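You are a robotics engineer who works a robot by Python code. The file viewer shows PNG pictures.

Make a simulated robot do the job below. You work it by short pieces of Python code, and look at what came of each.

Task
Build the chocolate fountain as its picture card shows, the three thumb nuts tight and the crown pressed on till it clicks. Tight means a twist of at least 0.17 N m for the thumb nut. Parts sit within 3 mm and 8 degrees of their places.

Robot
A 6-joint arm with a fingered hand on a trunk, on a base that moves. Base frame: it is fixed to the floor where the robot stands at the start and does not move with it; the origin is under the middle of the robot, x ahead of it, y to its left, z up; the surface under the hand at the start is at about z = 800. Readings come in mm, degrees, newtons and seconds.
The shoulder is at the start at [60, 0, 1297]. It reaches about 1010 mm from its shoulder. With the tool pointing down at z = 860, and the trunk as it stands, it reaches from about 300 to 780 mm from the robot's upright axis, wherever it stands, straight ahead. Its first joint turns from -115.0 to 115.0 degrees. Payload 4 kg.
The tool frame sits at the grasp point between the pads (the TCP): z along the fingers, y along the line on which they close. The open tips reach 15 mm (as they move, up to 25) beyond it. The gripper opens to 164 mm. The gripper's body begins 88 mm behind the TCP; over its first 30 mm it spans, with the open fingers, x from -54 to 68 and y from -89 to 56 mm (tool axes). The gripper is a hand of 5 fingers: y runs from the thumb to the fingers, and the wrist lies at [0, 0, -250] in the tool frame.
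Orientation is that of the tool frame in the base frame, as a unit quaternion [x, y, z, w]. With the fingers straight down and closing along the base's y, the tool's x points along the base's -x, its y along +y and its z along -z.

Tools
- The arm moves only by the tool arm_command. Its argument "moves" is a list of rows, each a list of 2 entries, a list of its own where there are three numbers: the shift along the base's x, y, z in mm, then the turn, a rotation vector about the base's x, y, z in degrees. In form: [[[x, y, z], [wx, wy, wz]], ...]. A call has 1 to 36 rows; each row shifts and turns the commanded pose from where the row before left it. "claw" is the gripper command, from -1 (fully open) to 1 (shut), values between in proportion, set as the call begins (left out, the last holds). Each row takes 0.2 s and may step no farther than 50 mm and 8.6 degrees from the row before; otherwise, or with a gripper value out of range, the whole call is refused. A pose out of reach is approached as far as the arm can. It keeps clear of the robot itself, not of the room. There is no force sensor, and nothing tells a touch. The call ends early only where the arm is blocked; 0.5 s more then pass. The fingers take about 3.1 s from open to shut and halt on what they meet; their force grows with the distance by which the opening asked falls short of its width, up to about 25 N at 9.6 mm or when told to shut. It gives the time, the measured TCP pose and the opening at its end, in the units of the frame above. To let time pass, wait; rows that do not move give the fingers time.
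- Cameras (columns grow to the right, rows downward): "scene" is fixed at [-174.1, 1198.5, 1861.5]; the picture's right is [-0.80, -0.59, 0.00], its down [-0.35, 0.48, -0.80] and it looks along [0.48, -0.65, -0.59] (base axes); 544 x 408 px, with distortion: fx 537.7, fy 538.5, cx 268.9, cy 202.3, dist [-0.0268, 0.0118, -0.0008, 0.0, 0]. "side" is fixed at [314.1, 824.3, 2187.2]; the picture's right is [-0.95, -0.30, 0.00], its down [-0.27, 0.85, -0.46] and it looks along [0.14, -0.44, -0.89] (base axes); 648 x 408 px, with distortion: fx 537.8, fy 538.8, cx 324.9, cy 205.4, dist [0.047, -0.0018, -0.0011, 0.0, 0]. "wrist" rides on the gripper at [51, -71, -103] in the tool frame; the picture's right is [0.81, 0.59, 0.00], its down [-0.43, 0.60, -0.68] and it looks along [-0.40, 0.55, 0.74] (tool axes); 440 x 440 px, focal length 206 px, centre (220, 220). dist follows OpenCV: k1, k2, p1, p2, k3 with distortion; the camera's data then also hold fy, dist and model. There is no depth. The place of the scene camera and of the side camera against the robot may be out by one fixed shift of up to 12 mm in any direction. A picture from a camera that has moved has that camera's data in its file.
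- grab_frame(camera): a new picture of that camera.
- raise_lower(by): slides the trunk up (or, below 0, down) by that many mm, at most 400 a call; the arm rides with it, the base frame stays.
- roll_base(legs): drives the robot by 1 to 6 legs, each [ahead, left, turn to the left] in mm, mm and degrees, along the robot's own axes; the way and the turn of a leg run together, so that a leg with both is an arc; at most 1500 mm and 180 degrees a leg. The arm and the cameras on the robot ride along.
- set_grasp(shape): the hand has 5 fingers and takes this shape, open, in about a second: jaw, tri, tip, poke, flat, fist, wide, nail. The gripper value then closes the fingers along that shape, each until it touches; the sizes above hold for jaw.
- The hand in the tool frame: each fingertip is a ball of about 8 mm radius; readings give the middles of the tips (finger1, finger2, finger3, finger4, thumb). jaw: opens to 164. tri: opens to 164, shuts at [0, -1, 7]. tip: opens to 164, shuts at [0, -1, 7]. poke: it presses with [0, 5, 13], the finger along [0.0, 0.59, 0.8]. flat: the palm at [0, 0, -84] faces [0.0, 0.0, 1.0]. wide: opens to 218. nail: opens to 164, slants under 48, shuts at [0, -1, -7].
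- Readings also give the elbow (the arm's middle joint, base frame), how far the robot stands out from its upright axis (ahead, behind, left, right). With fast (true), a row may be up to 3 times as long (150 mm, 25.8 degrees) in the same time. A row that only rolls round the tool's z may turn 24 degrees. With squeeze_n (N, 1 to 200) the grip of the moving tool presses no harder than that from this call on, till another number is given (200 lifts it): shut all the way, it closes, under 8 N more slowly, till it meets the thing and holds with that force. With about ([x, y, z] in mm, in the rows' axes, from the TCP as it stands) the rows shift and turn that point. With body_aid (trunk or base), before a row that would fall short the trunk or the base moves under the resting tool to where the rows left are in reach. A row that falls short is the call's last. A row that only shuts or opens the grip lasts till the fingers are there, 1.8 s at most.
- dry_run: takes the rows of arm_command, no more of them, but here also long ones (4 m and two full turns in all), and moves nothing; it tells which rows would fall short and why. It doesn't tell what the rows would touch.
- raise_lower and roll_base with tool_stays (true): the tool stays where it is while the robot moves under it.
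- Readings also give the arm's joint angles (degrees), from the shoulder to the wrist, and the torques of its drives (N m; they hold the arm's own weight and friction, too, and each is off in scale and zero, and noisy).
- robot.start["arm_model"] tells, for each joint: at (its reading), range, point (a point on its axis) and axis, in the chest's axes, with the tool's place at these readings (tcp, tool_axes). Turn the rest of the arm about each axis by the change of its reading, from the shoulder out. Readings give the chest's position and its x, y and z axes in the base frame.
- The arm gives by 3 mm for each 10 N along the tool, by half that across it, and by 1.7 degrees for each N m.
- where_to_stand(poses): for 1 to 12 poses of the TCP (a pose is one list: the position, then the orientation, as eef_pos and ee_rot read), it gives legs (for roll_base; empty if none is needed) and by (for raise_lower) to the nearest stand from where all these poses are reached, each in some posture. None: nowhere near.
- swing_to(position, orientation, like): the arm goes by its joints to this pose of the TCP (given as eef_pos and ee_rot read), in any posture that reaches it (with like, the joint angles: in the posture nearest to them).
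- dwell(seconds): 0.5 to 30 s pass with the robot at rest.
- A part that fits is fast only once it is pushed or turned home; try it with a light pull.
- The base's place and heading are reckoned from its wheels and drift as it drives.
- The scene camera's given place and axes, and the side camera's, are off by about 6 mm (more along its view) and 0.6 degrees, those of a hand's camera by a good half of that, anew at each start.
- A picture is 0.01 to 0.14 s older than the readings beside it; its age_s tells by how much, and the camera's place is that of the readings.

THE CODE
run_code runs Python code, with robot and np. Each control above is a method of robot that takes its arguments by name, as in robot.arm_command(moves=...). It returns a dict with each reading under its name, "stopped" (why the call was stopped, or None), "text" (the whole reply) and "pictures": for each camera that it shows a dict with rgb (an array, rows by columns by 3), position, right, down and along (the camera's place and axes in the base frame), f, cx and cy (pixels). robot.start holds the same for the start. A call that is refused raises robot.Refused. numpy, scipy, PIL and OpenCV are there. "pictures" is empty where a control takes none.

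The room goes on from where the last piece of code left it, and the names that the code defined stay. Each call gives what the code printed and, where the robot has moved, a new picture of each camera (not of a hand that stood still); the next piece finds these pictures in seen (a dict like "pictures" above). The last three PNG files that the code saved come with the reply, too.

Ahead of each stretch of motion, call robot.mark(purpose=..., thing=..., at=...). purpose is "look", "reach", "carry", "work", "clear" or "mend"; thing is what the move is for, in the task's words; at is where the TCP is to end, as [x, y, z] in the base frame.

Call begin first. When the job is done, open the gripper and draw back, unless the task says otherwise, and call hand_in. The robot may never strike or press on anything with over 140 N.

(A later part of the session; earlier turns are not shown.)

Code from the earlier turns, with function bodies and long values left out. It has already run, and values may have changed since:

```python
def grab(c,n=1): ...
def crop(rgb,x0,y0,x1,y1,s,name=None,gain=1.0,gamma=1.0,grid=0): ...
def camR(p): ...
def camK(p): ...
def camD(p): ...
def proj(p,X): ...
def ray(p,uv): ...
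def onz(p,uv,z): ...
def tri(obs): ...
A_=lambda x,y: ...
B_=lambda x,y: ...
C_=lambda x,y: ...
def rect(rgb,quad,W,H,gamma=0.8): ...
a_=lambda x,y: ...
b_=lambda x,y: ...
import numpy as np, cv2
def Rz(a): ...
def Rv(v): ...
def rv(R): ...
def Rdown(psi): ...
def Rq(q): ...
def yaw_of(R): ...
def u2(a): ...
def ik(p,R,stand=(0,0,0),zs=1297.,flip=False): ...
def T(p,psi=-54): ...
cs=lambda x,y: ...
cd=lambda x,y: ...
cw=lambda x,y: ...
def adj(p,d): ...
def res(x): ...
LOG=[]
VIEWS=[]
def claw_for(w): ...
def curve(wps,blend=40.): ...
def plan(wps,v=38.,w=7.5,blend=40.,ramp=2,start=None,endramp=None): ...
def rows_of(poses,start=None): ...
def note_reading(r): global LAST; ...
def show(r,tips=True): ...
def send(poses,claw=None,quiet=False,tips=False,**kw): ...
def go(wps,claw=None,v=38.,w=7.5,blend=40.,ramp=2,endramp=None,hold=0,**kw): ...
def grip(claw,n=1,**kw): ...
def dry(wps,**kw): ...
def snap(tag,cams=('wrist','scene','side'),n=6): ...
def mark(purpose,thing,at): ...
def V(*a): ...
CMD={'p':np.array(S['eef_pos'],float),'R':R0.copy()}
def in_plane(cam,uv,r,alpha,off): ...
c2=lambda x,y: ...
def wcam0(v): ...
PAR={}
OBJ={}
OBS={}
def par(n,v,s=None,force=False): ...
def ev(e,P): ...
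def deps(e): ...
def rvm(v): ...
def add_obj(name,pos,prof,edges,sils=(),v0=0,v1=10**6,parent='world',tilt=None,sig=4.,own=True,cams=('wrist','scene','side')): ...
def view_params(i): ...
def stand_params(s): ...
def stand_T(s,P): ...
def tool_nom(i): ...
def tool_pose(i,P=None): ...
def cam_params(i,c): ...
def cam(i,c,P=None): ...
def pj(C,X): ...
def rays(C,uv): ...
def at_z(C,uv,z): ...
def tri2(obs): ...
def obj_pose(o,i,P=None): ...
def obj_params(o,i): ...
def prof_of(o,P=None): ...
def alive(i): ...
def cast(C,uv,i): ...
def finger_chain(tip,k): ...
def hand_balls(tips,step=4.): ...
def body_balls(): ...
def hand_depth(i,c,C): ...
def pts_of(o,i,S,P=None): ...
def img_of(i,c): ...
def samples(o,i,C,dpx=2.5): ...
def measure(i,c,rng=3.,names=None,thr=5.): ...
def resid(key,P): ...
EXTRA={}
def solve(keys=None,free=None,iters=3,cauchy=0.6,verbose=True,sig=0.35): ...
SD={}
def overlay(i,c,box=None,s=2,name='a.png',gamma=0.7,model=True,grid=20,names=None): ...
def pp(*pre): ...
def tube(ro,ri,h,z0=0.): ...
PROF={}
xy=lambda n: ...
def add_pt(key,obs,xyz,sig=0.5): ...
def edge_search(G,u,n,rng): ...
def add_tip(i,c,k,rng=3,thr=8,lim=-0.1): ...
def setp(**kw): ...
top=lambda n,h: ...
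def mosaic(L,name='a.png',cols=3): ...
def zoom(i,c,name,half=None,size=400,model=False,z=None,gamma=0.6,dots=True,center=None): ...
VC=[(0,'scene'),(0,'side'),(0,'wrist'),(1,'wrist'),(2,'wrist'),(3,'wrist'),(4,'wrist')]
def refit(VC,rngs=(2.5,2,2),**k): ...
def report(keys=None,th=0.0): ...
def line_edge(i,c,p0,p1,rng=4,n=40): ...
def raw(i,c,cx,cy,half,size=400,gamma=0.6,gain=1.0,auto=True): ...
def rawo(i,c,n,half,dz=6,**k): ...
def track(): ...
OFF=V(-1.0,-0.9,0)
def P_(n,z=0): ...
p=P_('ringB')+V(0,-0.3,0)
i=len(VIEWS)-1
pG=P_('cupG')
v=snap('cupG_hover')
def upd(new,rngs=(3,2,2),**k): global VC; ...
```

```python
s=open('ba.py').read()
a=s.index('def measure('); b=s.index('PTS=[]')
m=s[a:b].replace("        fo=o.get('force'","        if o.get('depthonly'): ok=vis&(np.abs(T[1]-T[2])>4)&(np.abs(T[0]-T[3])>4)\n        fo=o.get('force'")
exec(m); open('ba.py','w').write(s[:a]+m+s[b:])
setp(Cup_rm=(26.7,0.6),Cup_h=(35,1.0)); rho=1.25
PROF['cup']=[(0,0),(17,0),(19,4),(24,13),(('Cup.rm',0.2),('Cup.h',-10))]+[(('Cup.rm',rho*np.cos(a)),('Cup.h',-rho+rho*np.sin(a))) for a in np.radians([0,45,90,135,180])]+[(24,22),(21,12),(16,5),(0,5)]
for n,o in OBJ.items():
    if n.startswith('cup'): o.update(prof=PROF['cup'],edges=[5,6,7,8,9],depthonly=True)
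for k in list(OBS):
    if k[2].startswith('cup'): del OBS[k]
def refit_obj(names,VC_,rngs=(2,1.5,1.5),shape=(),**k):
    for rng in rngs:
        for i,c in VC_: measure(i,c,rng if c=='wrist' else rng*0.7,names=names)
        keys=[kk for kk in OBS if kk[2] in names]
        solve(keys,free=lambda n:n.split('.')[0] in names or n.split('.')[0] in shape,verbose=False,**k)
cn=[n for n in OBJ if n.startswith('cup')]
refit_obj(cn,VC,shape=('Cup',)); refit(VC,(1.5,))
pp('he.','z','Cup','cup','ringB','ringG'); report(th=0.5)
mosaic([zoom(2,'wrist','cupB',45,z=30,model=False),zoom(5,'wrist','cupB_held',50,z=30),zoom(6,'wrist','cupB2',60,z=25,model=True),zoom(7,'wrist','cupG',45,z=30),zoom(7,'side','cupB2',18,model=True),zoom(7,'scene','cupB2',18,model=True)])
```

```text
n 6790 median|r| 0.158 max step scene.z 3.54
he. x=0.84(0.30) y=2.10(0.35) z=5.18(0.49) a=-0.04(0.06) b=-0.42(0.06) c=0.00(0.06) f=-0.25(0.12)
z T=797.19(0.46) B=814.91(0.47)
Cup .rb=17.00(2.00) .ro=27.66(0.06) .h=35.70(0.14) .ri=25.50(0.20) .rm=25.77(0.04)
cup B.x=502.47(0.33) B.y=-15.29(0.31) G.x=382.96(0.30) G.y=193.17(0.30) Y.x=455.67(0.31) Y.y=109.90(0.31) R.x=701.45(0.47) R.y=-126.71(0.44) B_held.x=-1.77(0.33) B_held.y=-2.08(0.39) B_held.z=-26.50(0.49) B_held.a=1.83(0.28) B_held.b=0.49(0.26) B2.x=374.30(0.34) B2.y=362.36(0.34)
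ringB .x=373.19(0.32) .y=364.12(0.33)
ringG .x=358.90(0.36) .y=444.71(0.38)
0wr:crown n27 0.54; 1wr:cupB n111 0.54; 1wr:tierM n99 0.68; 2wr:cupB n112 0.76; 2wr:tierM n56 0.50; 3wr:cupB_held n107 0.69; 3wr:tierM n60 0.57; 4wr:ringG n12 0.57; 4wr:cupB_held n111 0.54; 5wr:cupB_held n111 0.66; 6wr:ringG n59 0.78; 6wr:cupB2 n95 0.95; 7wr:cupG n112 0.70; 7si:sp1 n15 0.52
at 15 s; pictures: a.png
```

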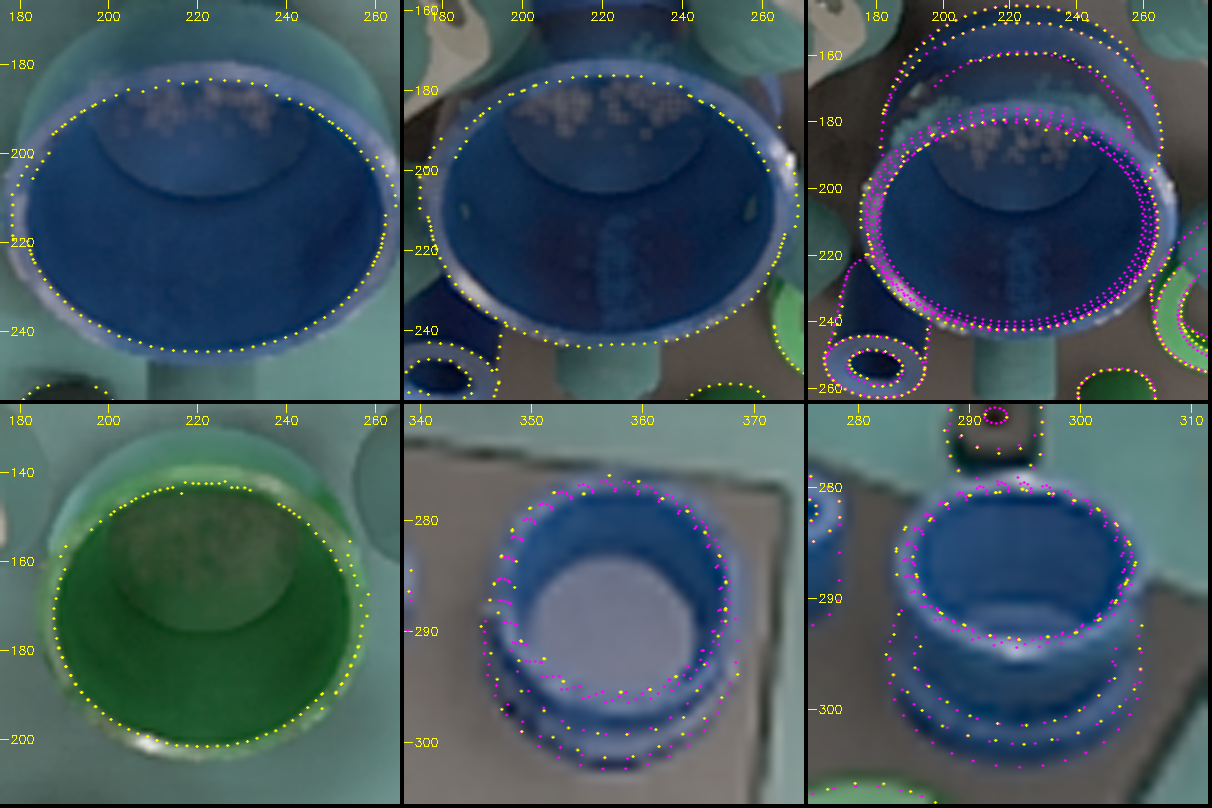

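```python
s=open('ba.py').read()
a=s.index('def measure('); b=s.index('PTS=[]')
m=s[a:b].replace("aa=a[2:-2]\n","aa=a[2:-2]\n        if o.get('pol'):\n            S3=S.copy(); Rr,pr_=obj_pose(o,i); Xs=pts_of(o,i,S); out=pj(C,Xs+0.1*np.c_[np.cos(S[:,2]),np.sin(S[:,2]),0*S[:,2]]@Rr.T)-u\n            sg=np.array([o['pol'].get(int(jj),0) if ss==0 else o['pol'].get(('s',int(jj)),0) for jj,ss in S[:,:2]])*np.sign((out*n).sum(1))\n            gl=(pf[:,4:]-pf[:,:-4])@np.array(o.get('chan',[.58,.58,.58])); g=np.where(sg[:,None]!=0,np.maximum(gl*sg[:,None],0),g)\n")
exec(m); open('ba.py','w').write(s[:a]+m+s[b:])
setp(Cup_ri=(25.6,0.6),Cup_h=(35,1.0),Cup_ro=(28.3,0))
PROF['cup']=[(0,0),(17,0),(19,4),(24,13),(27.5,25),('Cup.ro','Cup.h'),('Cup.ri','Cup.h'),(24.5,22),(21,12),(16,5),(0,5)]
for n,o in OBJ.items():
    if n.startswith('cup'): o.update(prof=PROF['cup'],edges=[6],depthonly=False,pol={6:1},force={'wrist':[6],'scene':[6],'side':[6]})
for k in list(OBS):
    if k[2].startswith('cup'): del OBS[k]
add_obj('cupB_held',[0,0,-30],PROF['cup'],[6],[],v0=3,v1=6,parent='tool',tilt=1.0); OBJ['cupB_held'].update(pol={6:1},force={'wrist':[6]})
refit_obj(cn,VC,rngs=(3,2,2),shape=('Cup',)); refit(VC,(1.5,))
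pp('he.','z','Cup','cup','ringB','ringG'); report(th=0.5)
mosaic([zoom(2,'wrist','cupB',45,z=30,model=False),zoom(5,'wrist','cupB_held',50,z=30),zoom(6,'wrist','cupB2',60,z=25,model=True),zoom(7,'wrist','cupG',45,z=30),zoom(7,'side','cupB2',18,model=True),zoom(7,'scene','cupB2',18,model=True)])
```

```text
n 6147 median|r| 0.133 max step side.y 0.93
he. x=0.75(0.29) y=2.04(0.35) z=5.02(0.48) a=-0.06(0.06) b=-0.39(0.06) c=0.01(0.06) f=-0.22(0.11)
z T=797.36(0.46) B=815.03(0.47)
Cup .rb=17.00(2.00) .ro=28.30(0.06) .h=36.26(0.14) .ri=25.59(0.04) .rm=25.77(0.04)
cup B.x=502.62(0.33) B.y=-14.98(0.32) G.x=382.99(0.30) G.y=192.64(0.30) Y.x=455.57(0.31) Y.y=109.90(0.31) R.x=701.02(0.48) R.y=-126.43(0.46) B_held.x=0.59(0.32) B_held.y=0.16(0.37) B_held.z=-32.23(0.48) B_held.a=0.14(0.25) B_held.b=-0.34(0.23) B2.x=372.92(0.33) B2.y=362.72(0.34)
ringB .x=373.10(0.32) .y=364.05(0.33)
ringG .x=358.85(0.36) .y=444.67(0.38)
0wr:crown n27 0.55; 1wr:tierM n98 0.65; 2wr:cupB n87 0.50; 2wr:tierM n58 0.55; 3wr:tierM n63 0.60; 6wr:ringG n53 0.77; 7si:sp1 n18 0.51
at 15 s; pictures: a.png
```

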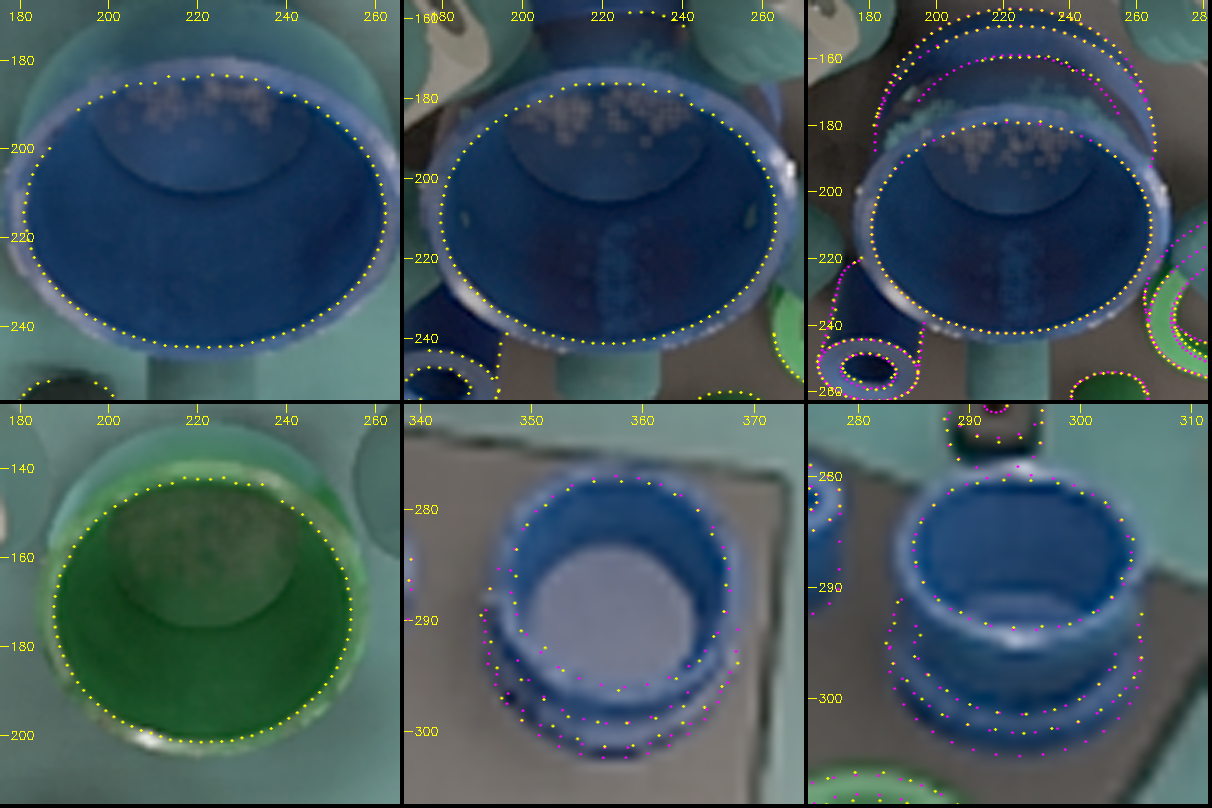

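```python
def held(name,src,zoff,tilt=1.0,i=None,sig=3.):
    i=len(VIEWS)-1 if i is None else i
    o=OBJ[src]; o['v1']=min(o['v1'],i)
    add_obj(name,[0,0,zoff],o['prof'],o['edges'],o['sils'],v0=i,parent='tool',tilt=tilt,sig=sig)
    for k in ('pol','force','chan','depthonly'):
        if k in o: OBJ[name][k]=o[k]
def placed(name,src,pos,i=None,tilt=None,sig=3.):
    i=len(VIEWS)-1 if i is None else i
    o=OBJ[src]; o['v1']=min(o['v1'],i)
    add_obj(name,pos,o['prof'],o['edges'],o['sils'],v0=i,tilt=tilt,sig=sig)
    for k in ('pol','force','chan','depthonly'):
        if k in o: OBJ[name][k]=o[k]
def rel(a,b,i=None):
    i=len(VIEWS)-1 if i is None else i
    Ra,pa=obj_pose(OBJ[a],i); Rb,pb=obj_pose(OBJ[b],i); return pa-pb, rv(Ra)[:2] if OBJ[a]['parent']=='world' else np.degrees(Ra[:2,2])
def cup_carry(c,name,psi,psi2,via=[]):
    p=P_('cup'+c); q=P_('ring'+c)
    go([(p+V(0,0,858),Rdown(psi),5),(p+V(0,0,828.5),Rdown(psi))],v=22,ramp=1,quiet=True)
    grip(1,squeeze_n=8)
    mark('carry',name,q+V(0,0,846))
    go([(p+V(0,0,908),Rdown(psi),35)]+via+[(q+V(0,0,908),Rdown(psi2),25),(q+V(0,0,868),Rdown(psi2))],tips=True)
    snap('ring%s_hover'%c); i=len(VIEWS)-1
    held('cup%s_held'%c,'cup'+c,-31.5)
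    upd([(i,'wrist'),(i,'scene'),(i,'side')],verbose=False); refit(VC,(1.5,),verbose=False)
    pp('cup%s_'%c,'ring'+c,f'v{i}.'); print(rel('cup%s_held'%c,'ring'+c))
    overlay(i,'wrist',(60,40,380,360),2.5,'a.png')
cup_carry('G','green cup',-80,-80)
```

```text
t=17.4 pos=[383.1, 191.8, 830.6] d=[0.1, -0.8, 2.1] dR=[-0.25, 0.06, -0.02] yaw=-80.0 w=52.7 q=[-30.9, 52.4, 0.0, 123.1, -2.5, 4.5, 23.5] tq=[0.72, -19.35, 0.83, -2.48, 0.14, -0.1, -0.01] zs=1297.2 
   tips [[32.7, -11.1, 5.4], [19.7, 28.3, 6.3], [-20.7, 28.0, 7.4], [-32.5, -10.9, 5.7], [0.5, -33.3, 6.1]]
t=20.3 pos=[359.4, 445.8, 867.8] d=[0.5, 1.1, -0.2] dR=[-0.25, 0.06, -0.02] yaw=-80.0 w=52.7 q=[-56.2, 56.1, 0.0, 96.6, -0.3, 27.4, 46.5] tq=[1.11, -23.77, 0.68, -5.58, 0.09, -0.04, 0.0] zs=1296.8 
   tips [[32.1, -10.6, 5.4], [20.6, 26.8, 5.9], [-20.4, 26.6, 7.4], [-30.7, -11.4, 5.7], [0.5, -33.3, 6.1]]
cupG_ held.x=0.27(0.38) held.y=-0.17(0.43) held.z=-32.38(0.50) held.a=0.85(0.36) held.b=-0.49(0.38)
ringG .x=359.02(0.31) .y=444.56(0.31)
v8. x=-0.35(0.28) y=0.09(0.30) z=0.01(0.21) a=-0.00(0.06) b=-0.07(0.07) c=-0.02(0.05)
(array([ 0.16,  0.9 , 20.81]), array([-0.94,  0.5 ]))
at 20 s; pictures: scene, wrist, side, a.png
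```

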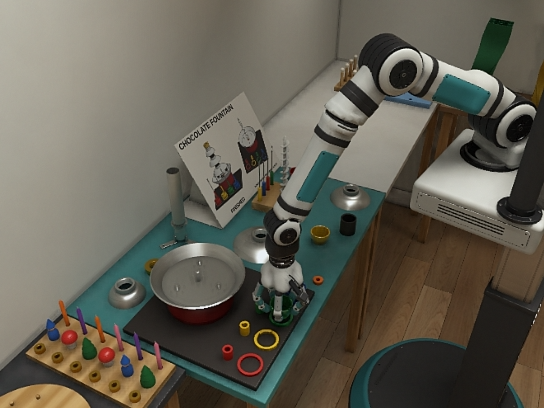

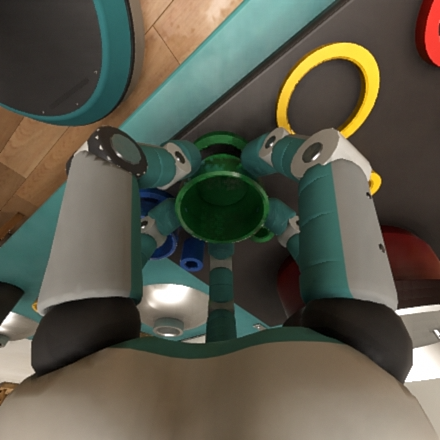

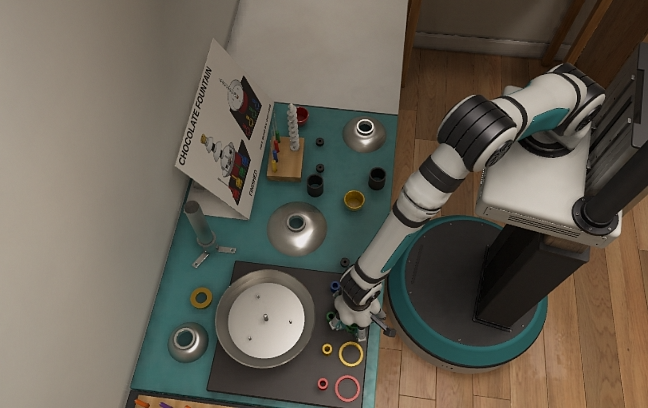

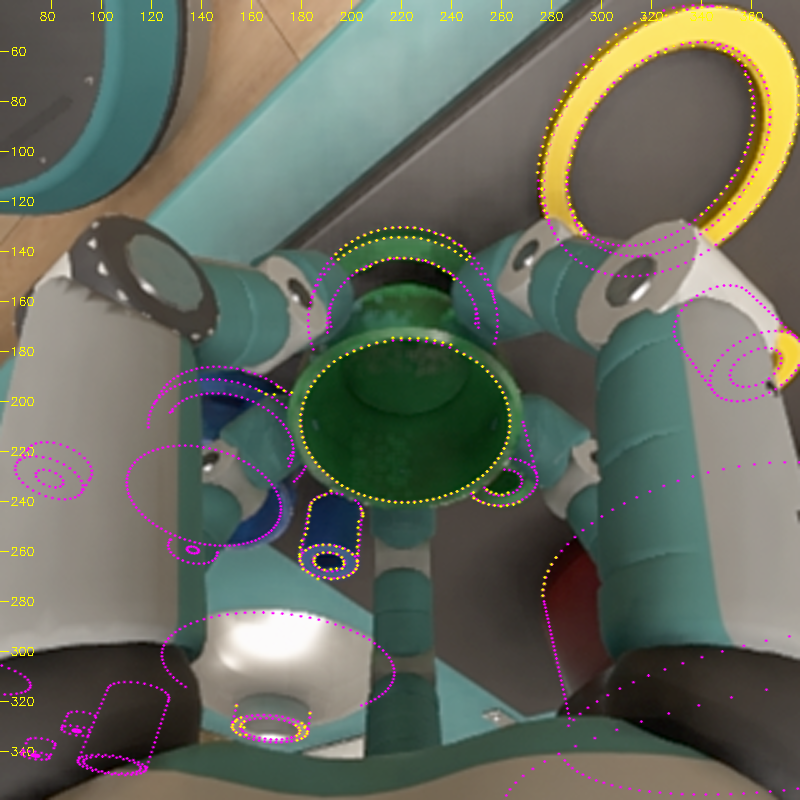

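```python
def cup_place(c,name,psi,nxt=None):
    d,t=rel('cup%s_held'%c,'ring'+c); d=d+V(*(np.radians(t)*30),0)
    p=CMD['p']-V(d[0],d[1],0); zf=CMD['p'][2]-d[2]-0.5
    go([(V(p[0],p[1],860),Rdown(psi),5),(V(p[0],p[1],zf),Rdown(psi))],v=12,ramp=1)
    mark('clear',name,[p[0],p[1],905])
    grip(claw_for(76),quiet=True)
    snap('ring%s_open'%c,cams=('wrist',)); i=len(VIEWS)-1
    placed('cup%s2'%c,'cup%s_held'%c,[PAR['ring%s.x'%c],PAR['ring%s.y'%c],'zB'])
    upd([(i,'wrist')],verbose=False); print('placed',rel('cup%s2'%c,'ring'+c)[0])
    return p
p=cup_place('G','green cup',-80)
pY=P_('cupY'); mark('reach','yellow cup',pY+V(0,0,829))
go([(V(p[0],p[1],905),Rdown(-80),35),(pY+V(0,0,905),Rdown(-55),25),(pY+V(0,0,872),Rdown(-55))])
snap('cupY_hover'); i=len(VIEWS)-1
upd([(i,'wrist'),(i,'scene'),(i,'side')],verbose=False); refit(VC,(1.5,))
pp('he.','cupY','cupG2','ringG'); report(th=0.55)
overlay(i,'wrist',None,2,'a.png');
```

```text
t=21.3 pos=[358.5, 444.4, 847.3] d=[-0.7, 0.9, 0.6] dR=[-0.18, 0.15, -0.02] yaw=-80.0 w=52.0 q=[-56.0, 58.8, 0.0, 95.4, -0.2, 25.8, 46.2] tq=[2.42, -22.88, 0.49, -5.46, -0.19, 0.01, -0.12] zs=1296.9 
placed [ 0.11 -0.54  0.  ]
t=26.5 pos=[455.8, 110.2, 872.2] d=[0.2, 0.4, 0.2] dR=[-0.15, -0.05, -0.28] yaw=-55.3 w=75.3 q=[-15.4, 46.8, 0.0, 120.9, 0.0, 12.2, -19.4] tq=[1.18, -20.54, 0.42, -2.86, -0.14, -0.05, 0.0] zs=1296.4 
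n 10027 median|r| 0.137 max step scene.z 0.41
he. x=0.77(0.26) y=2.01(0.32) z=5.01(0.42) a=-0.05(0.04) b=-0.39(0.05) c=0.04(0.05) f=-0.21(0.10)
cupY .x=455.72(0.25) .y=109.69(0.24)
cupG2 .x=359.14(0.30) .y=443.97(0.28)
ringG .x=358.91(0.28) .y=444.57(0.27)
0wr:crown n27 0.56; 1wr:tierM n99 0.66; 3wr:tierM n62 0.59; 6wr:ringG n53 0.77; 8wr:ringB n6 0.80; 8si:sp2 n15 0.56
at 26 s; pictures: scene, wrist, side, a.png
```

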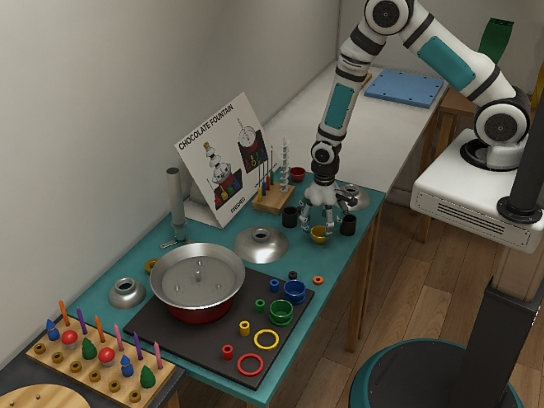

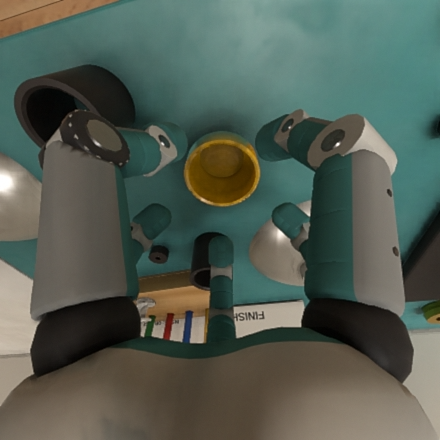

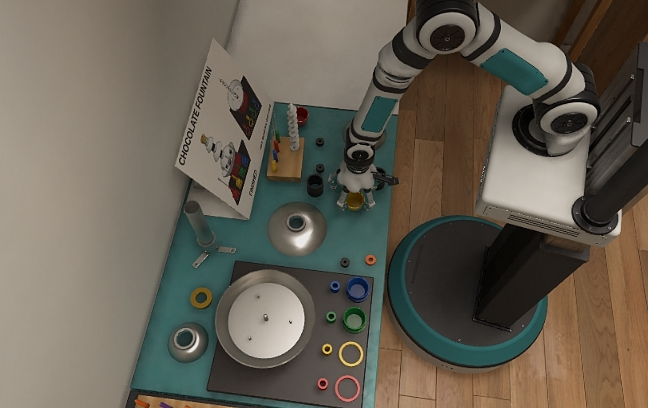

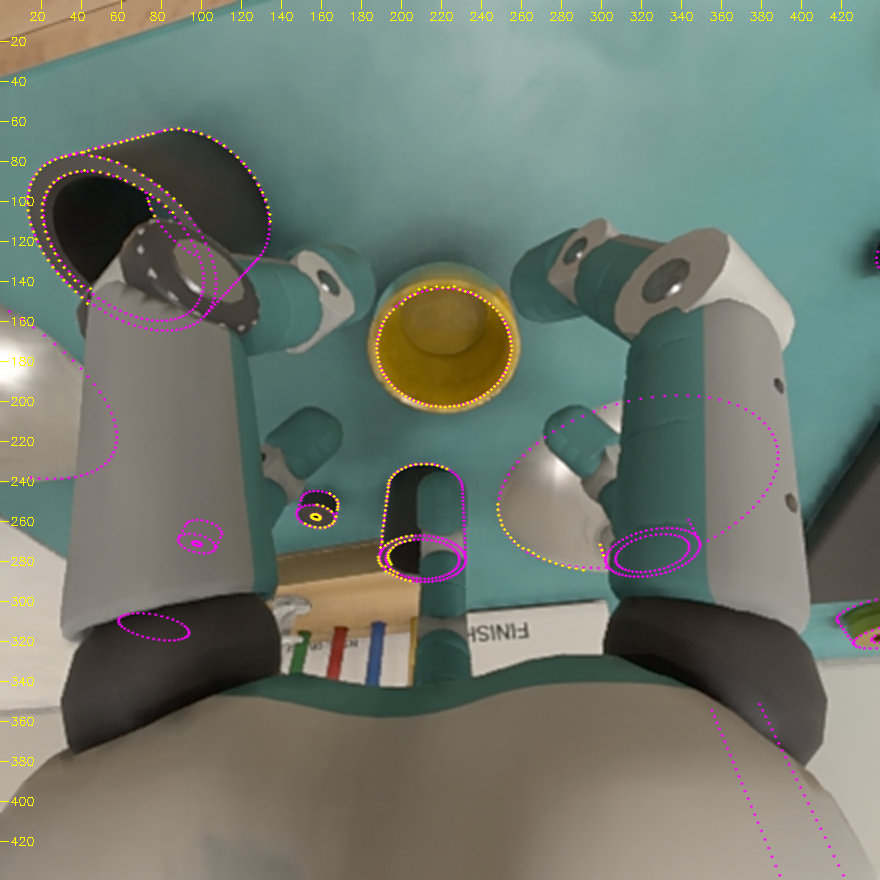

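```python
cup_carry('Y','yellow cup',-55,-8)
```

```text
t=29.2 pos=[455.5, 109.9, 829.1] d=[-0.2, 0.2, 0.6] dR=[-0.15, -0.05, -0.28] yaw=-55.3 w=51.4 q=[-15.4, 53.9, 0.0, 117.3, -0.2, 8.6, -19.1] tq=[0.65, -20.88, 0.77, -2.67, -0.06, 0.01, 0.03] zs=1296.4 
   tips [[32.5, -10.5, 6.6], [19.7, 27.8, 7.6], [-20.1, 26.6, 6.7], [-33.4, -11.7, 5.5], [0.1, -33.7, 7.3]]
t=32.8 pos=[344.9, 526.8, 867.7] d=[0.4, 1.4, -0.3] dR=[0.02, 0.34, -0.14] yaw=-8.1 w=51.4 q=[-61.4, 62.0, 0.0, 82.8, 0.5, 35.0, -20.9] tq=[1.84, -27.41, 0.97, -6.18, -0.01, -0.04, -0.1] zs=1297.5 
   tips [[32.5, -10.5, 6.6], [20.0, 25.9, 6.7], [-18.3, 26.6, 6.7], [-32.5, -11.2, 6.4], [0.1, -33.7, 7.3]]
cupY_ held.x=0.73(0.32) held.y=-0.84(0.36) held.z=-30.99(0.46) held.a=0.69(0.32) held.b=-0.17(0.33)
ringY .x=344.49(0.28) .y=525.67(0.28)
v11. x=-0.05(0.26) y=-0.65(0.25) z=0.08(0.18) a=0.07(0.06) b=0.04(0.09) c=0.01(0.05)
(array([ 0.11, -0.59, 21.78]), array([ 0.15, -0.77]))
at 33 s; pictures: scene, wrist, side, a.png
```

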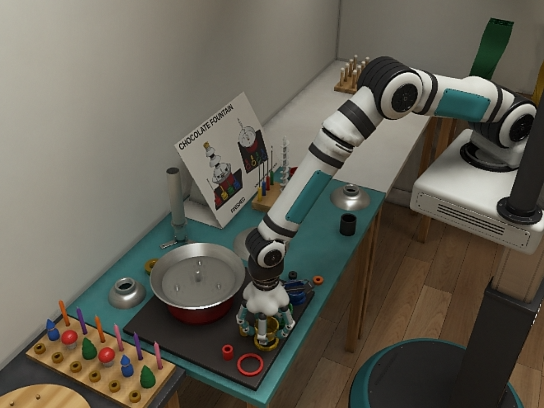

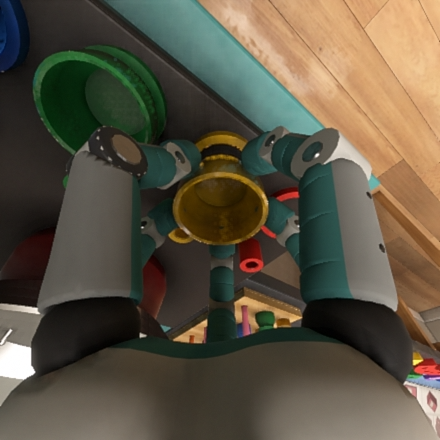

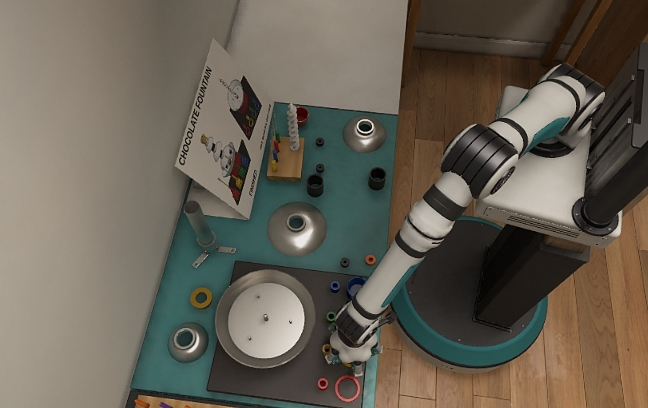

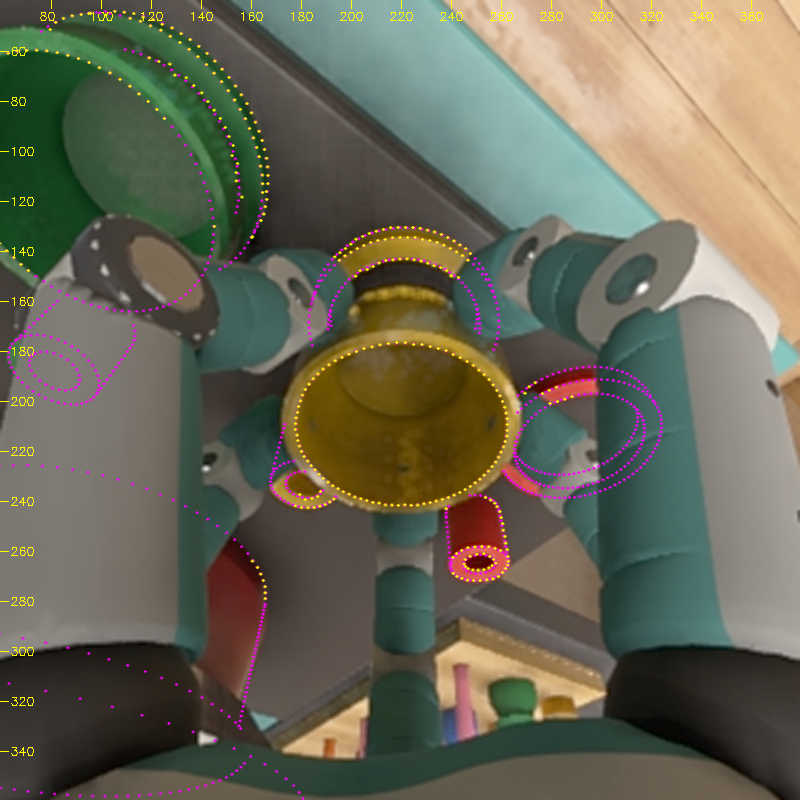

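```python
p=cup_place('Y','yellow cup',-8)
pR=P_('cupR'); mark('reach','red cup',pR+V(0,0,829))
go([(V(p[0],p[1],905),Rdown(-8),35),(V(555,-130,905),Rdown(-8),90),(pR+V(0,0,905),Rdown(-8),25),(pR+V(0,0,880),Rdown(-8))],v=45)
snap('cupR_hover'); i=len(VIEWS)-1
upd([(i,'wrist'),(i,'scene'),(i,'side')],verbose=False); refit(VC,(1.5,))
pp('he.','cupR','cupY2','ringY',f'v{i}.')
overlay(i,'wrist',None,2,'a.png');
```

```text
t=33.8 pos=[343.7, 526.7, 846.7] d=[-0.6, 0.3, 1.0] dR=[0.14, 0.33, -0.14] yaw=-8.1 w=51.1 q=[-61.5, 64.9, 0.0, 81.0, 0.5, 33.9, -20.9] tq=[1.22, -25.91, 0.74, -6.7, -0.02, -0.12, -0.03] zs=1297.5 
placed [-0.09  0.01  0.  ]
t=40.0 pos=[702.7, -125.7, 880.2] d=[1.8, 1.0, 0.2] dR=[0.02, 0.23, -0.14] yaw=-8.1 w=75.4 q=[11.2, 67.7, 0.0, 68.0, 0.0, 44.2, -93.1] tq=[0.8, -28.62, 0.72, -7.31, 0.02, -0.05, -0.11] zs=1297.1 
n 13612 median|r| 0.132 max step side.x 0.23
he. x=0.66(0.23) y=1.89(0.31) z=4.87(0.39) a=-0.05(0.04) b=-0.35(0.04) c=0.04(0.04) f=-0.19(0.08)
cupR .x=701.28(0.33) .y=-126.26(0.32)
cupY2 .x=344.20(0.26) .y=525.77(0.26)
ringY .x=344.21(0.25) .y=525.60(0.25)
v13. x=-0.60(0.28) y=-0.60(0.29) z=-0.09(0.27) a=0.09(0.09) b=0.06(0.10) c=-0.00(0.06)
at 40 s; pictures: scene, wrist, side, a.png
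```

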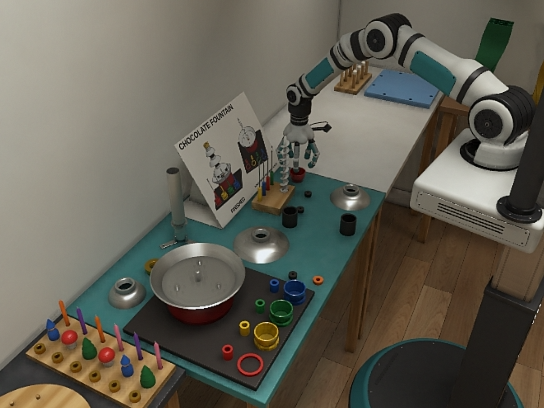

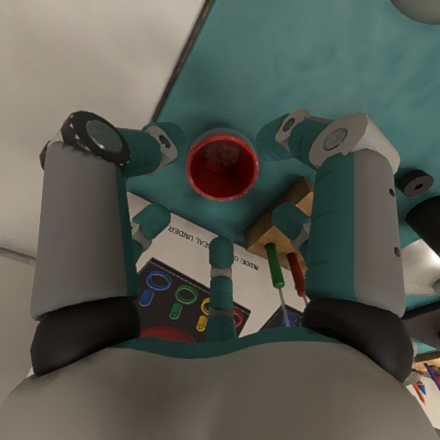

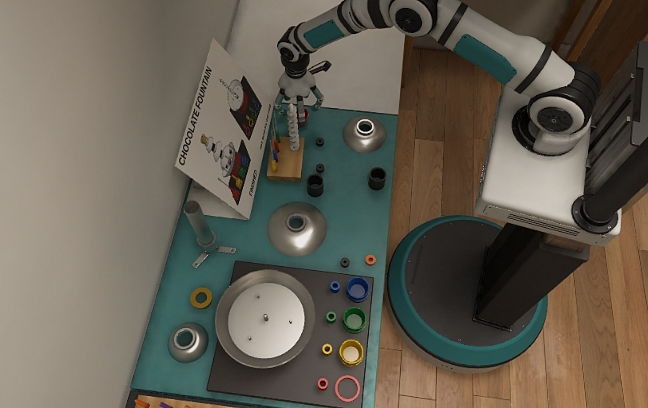

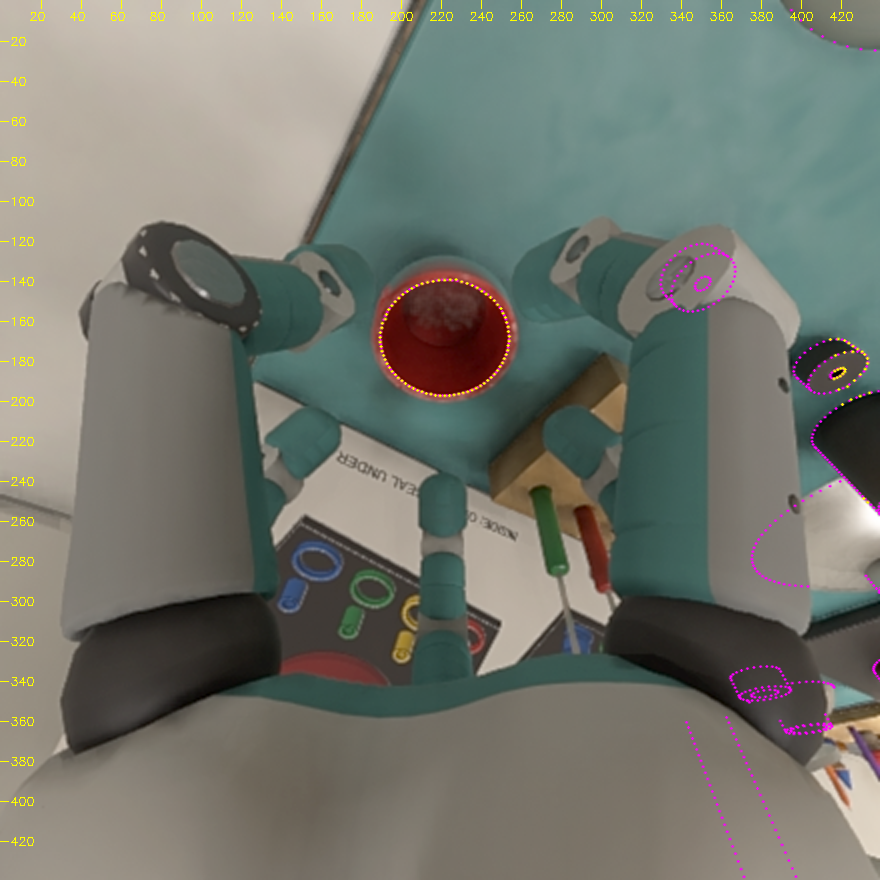

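```python
cup_carry('R','red cup',-8,-8,via=[(V(555,-130,908),Rdown(-8),90)])
```

```text
t=42.6 pos=[701.0, -126.4, 827.9] d=[-0.3, -0.1, -0.6] dR=[0.0, 0.0, 0.09] yaw=-7.9 w=53.5 q=[11.2, 74.6, 0.0, 63.1, 0.0, 42.2, -93.1] tq=[0.78, -28.55, 0.39, -7.62, -0.08, -0.01, -0.02] zs=1297.1 
   tips [[34.3, -11.9, 6.3], [21.9, 30.2, 5.9], [-21.6, 28.9, 7.5], [-32.4, -11.7, 6.1], [-0.4, -32.5, 7.3]]
t=48.9 pos=[329.0, 607.0, 868.3] d=[-0.9, 0.7, 0.3] dR=[-0.11, 0.01, 0.09] yaw=-7.9 w=53.8 q=[-66.0, 70.7, 0.0, 64.0, 0.0, 45.2, -15.8] tq=[1.35, -29.48, 0.71, -7.36, 0.04, -0.08, -0.04] zs=1297.9 
   tips [[31.9, -11.0, 5.4], [21.1, 29.9, 6.1], [-20.2, 28.1, 5.7], [-30.7, -10.2, 6.1], [0.1, -32.1, 6.2]]
cupR_ held.x=0.17(0.32) held.y=1.10(0.38) held.z=-31.29(0.47) held.a=0.22(0.35) held.b=-0.14(0.34)
ringR .x=329.95(0.26) .y=606.43(0.27)
v14. x=-0.47(0.23) y=-0.54(0.23) z=-0.11(0.19) a=-0.00(0.07) b=0.04(0.07) c=-0.02(0.06)
(array([-0.77,  1.8 , 21.38]), array([-0.06, -0.07]))
at 49 s; pictures: scene, wrist, side, a.png
```

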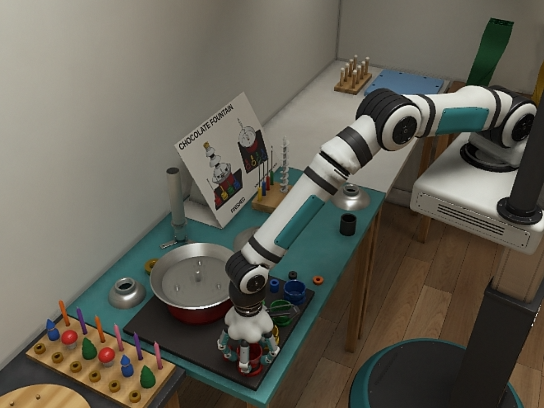

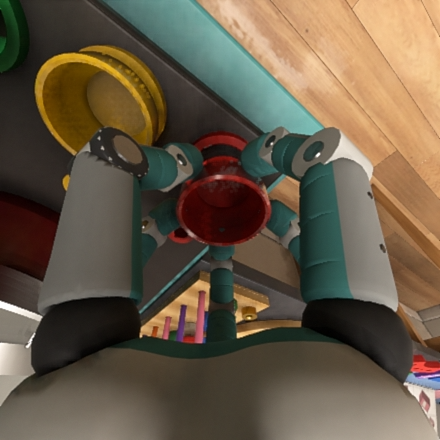

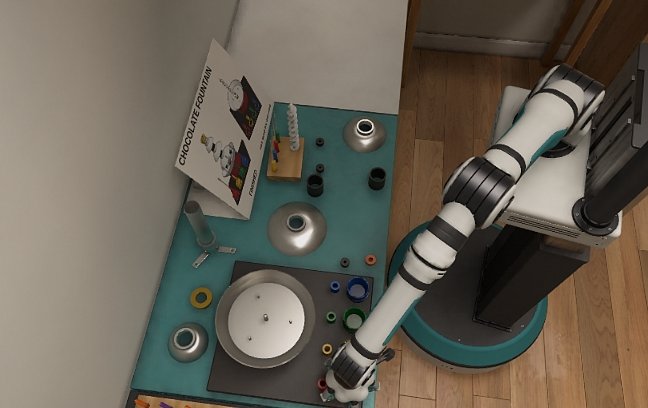

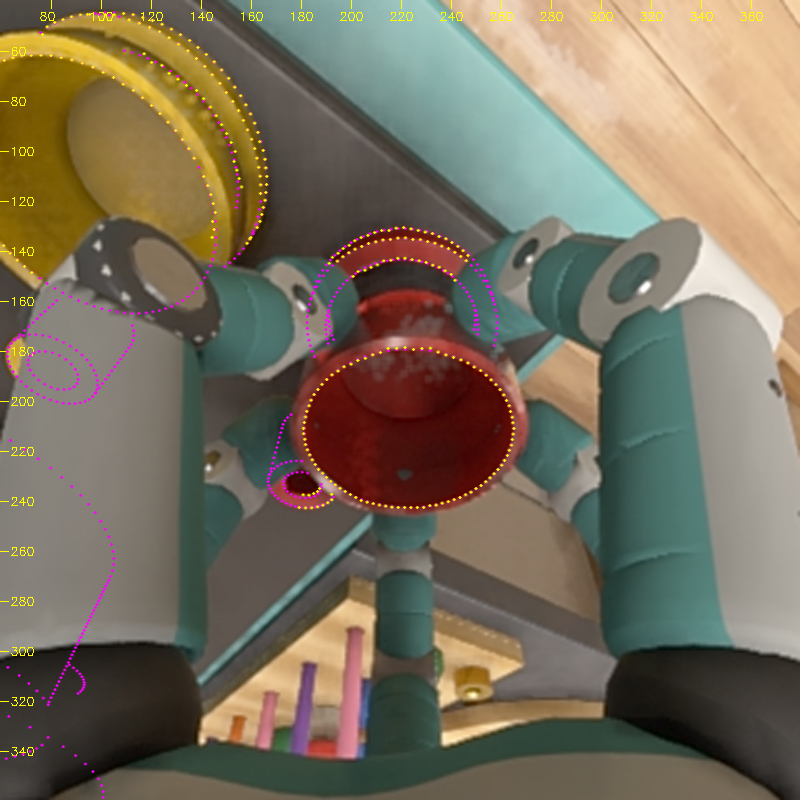

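```python
p=cup_place('R','red cup',-8)
pS=P_('seal'); print(pS, PAR['zT'],PAR['Seal.h'])
mark('reach','orange seal',pS+V(0,0,810))
go([(V(p[0],p[1],905),Rdown(-8),35),(pS+V(0,0,905),Rdown(-30))],v=45,claw=claw_for(110))
r=robot.set_grasp(shape='nail'); note_reading(r); show(r)
go([(pS+V(0,0,850),Rdown(-30))],v=12,claw=claw_for(40),hold=6,tips=True)
snap('seal_hover'); i=len(VIEWS)-1
mosaic([raw(i,'wrist',220,200,130,600,auto=False,gamma=0.7),rawo(i,'scene','seal',45,dz=90,size=600,auto=False),rawo(i,'side','seal',45,dz=90,size=600,auto=False)],cols=2)
```

```text
t=49.9 pos=[330.7, 605.3, 847.4] d=[0.0, 0.8, 1.3] dR=[-0.11, 0.01, 0.09] yaw=-7.9 w=53.3 q=[-65.9, 73.3, 0.0, 62.3, 0.0, 44.3, -15.9] tq=[0.53, -28.87, 0.46, -7.81, -0.01, -0.09, 0.06] zs=1297.9 
placed [-0.51  0.01  0.  ]
[364.02 262.4    0.  ] 797.1528524961113 9.519827788357475
t=53.8 pos=[363.6, 262.9, 907.3] d=[-0.4, 0.5, 2.3] dR=[0.25, 0.05, -0.02] yaw=-30.0 w=109.0 q=[-40.7, 40.8, 0.0, 124.7, 0.9, 14.4, -20.1] tq=[0.39, -19.07, 0.91, -3.94, -0.03, 0.13, -0.04] zs=1298.2 
t=54.7 pos=[363.4, 263.2, 907.2] d=[-0.6, 0.8, 2.2] dR=[0.03, 0.11, -0.02] yaw=-30.0 w=160.6 q=[-40.8, 40.8, 0.0, 124.7, 0.4, 14.5, -19.6] tq=[0.86, -19.06, 0.62, -3.69, 0.08, 0.04, 0.01] zs=1298.2 
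   tips [[109.7, -36.2, -8.4], [52.5, 72.9, 6.6], [-52.4, 71.3, 7.5], [-112.0, -37.9, -10.1], [-0.1, -89.1, 7.4]]
t=57.8 pos=[362.9, 263.6, 851.2] d=[-1.1, 1.2, 1.2] dR=[0.03, 0.11, -0.02] yaw=-30.0 w=39.8 q=[-40.8, 49.8, 0.0, 120.8, 0.7, 9.4, -19.9] tq=[0.59, -19.59, 0.41, -3.35, 0.04, 0.06, -0.01] zs=1298.2 
   tips [[110.4, -36.4, -8.9], [15.4, 21.9, -8.1], [-15.9, 22.2, -8.2], [-111.5, -36.5, -10.1], [-0.5, -28.8, -7.8]]
at 58 s; pictures: scene, wrist, side, a.png
```

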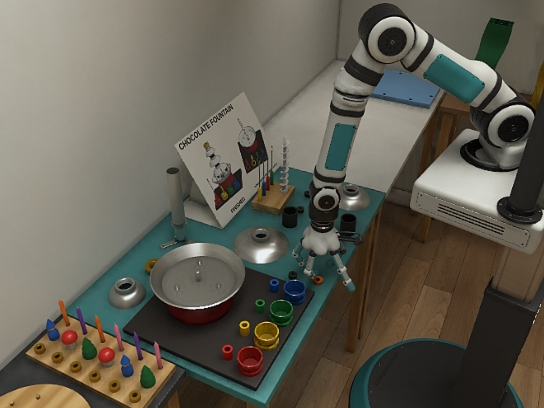

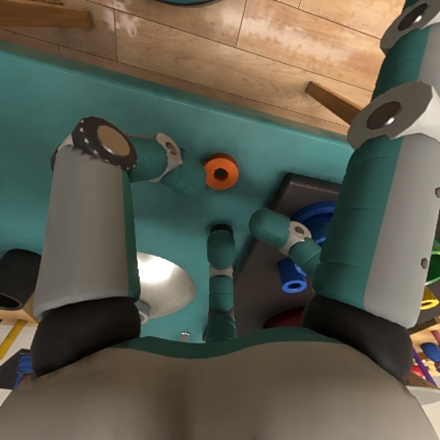

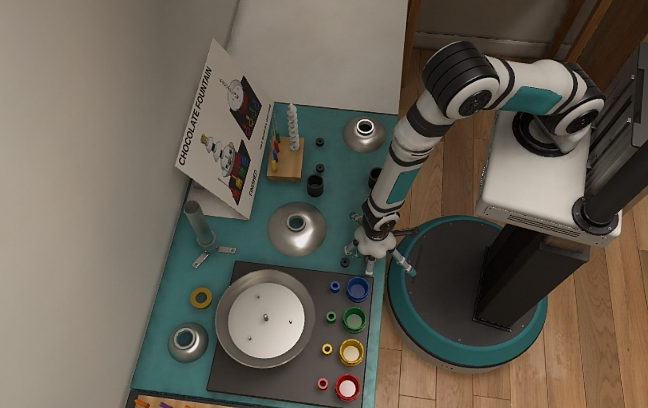

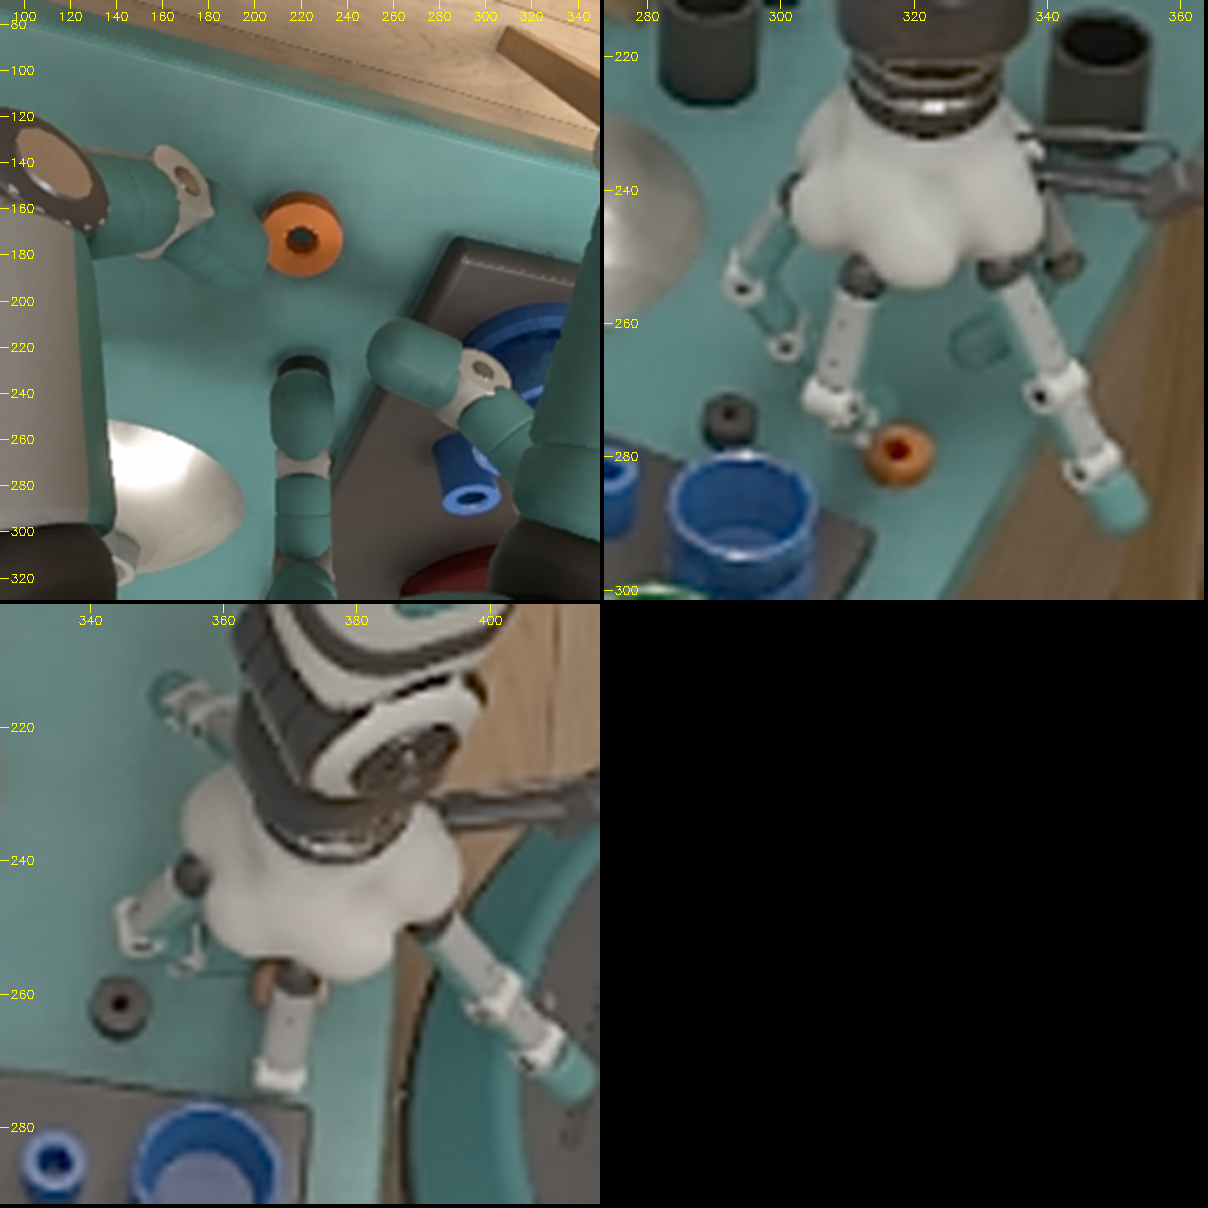

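```python
i=len(VIEWS)-1
VIEWS[i]['ex_wrist']=[(0,0,209,200),(245,0,440,260),(200,220,240,340)]
upd([(i,'wrist')],verbose=False); refit(VC,(1.5,))
pp('Seal','seal','z','Nut','F.','Bas',f'v{i}.'); 
C1,C2=cam(0,'scene'),cam(0,'side')
mosaic([zoom(i,'wrist','seal',26,size=600),raw(i,'wrist',220,172,26,600,gamma=0.8),raw(0,'scene',197,276,30,600,gamma=1),raw(0,'side',265,318,32,600,gamma=1.5)],cols=2)
```

```text
n 15363 median|r| 0.133 max step scene.z 0.24
Seal .ro=14.07(0.03) .ri=5.86(0.09) .h=9.51(0.14) .rc=5.44(0.04)
seal .x=364.04(0.21) .y=262.46(0.20)
z T=797.28(0.41) B=815.28(0.41)
Nut .ro=12.05(0.04) .ri=2.91(0.06) .h=15.82(0.10) .hn=4.59(0.15)
F. x=563.51(0.27) y=523.16(0.24) zf=890.00(4.00)
Bas .rb=85.22(0.13) .ro=119.77(0.09) .zr=913.26(0.46) .ri=116.00(4.00) .rf=92.00(3.00)
v16. x=-0.25(0.16) y=-0.67(0.18) z=-0.24(0.25) a=0.04(0.05) b=-0.01(0.07) c=0.06(0.05)
at 58 s; pictures: a.png
```

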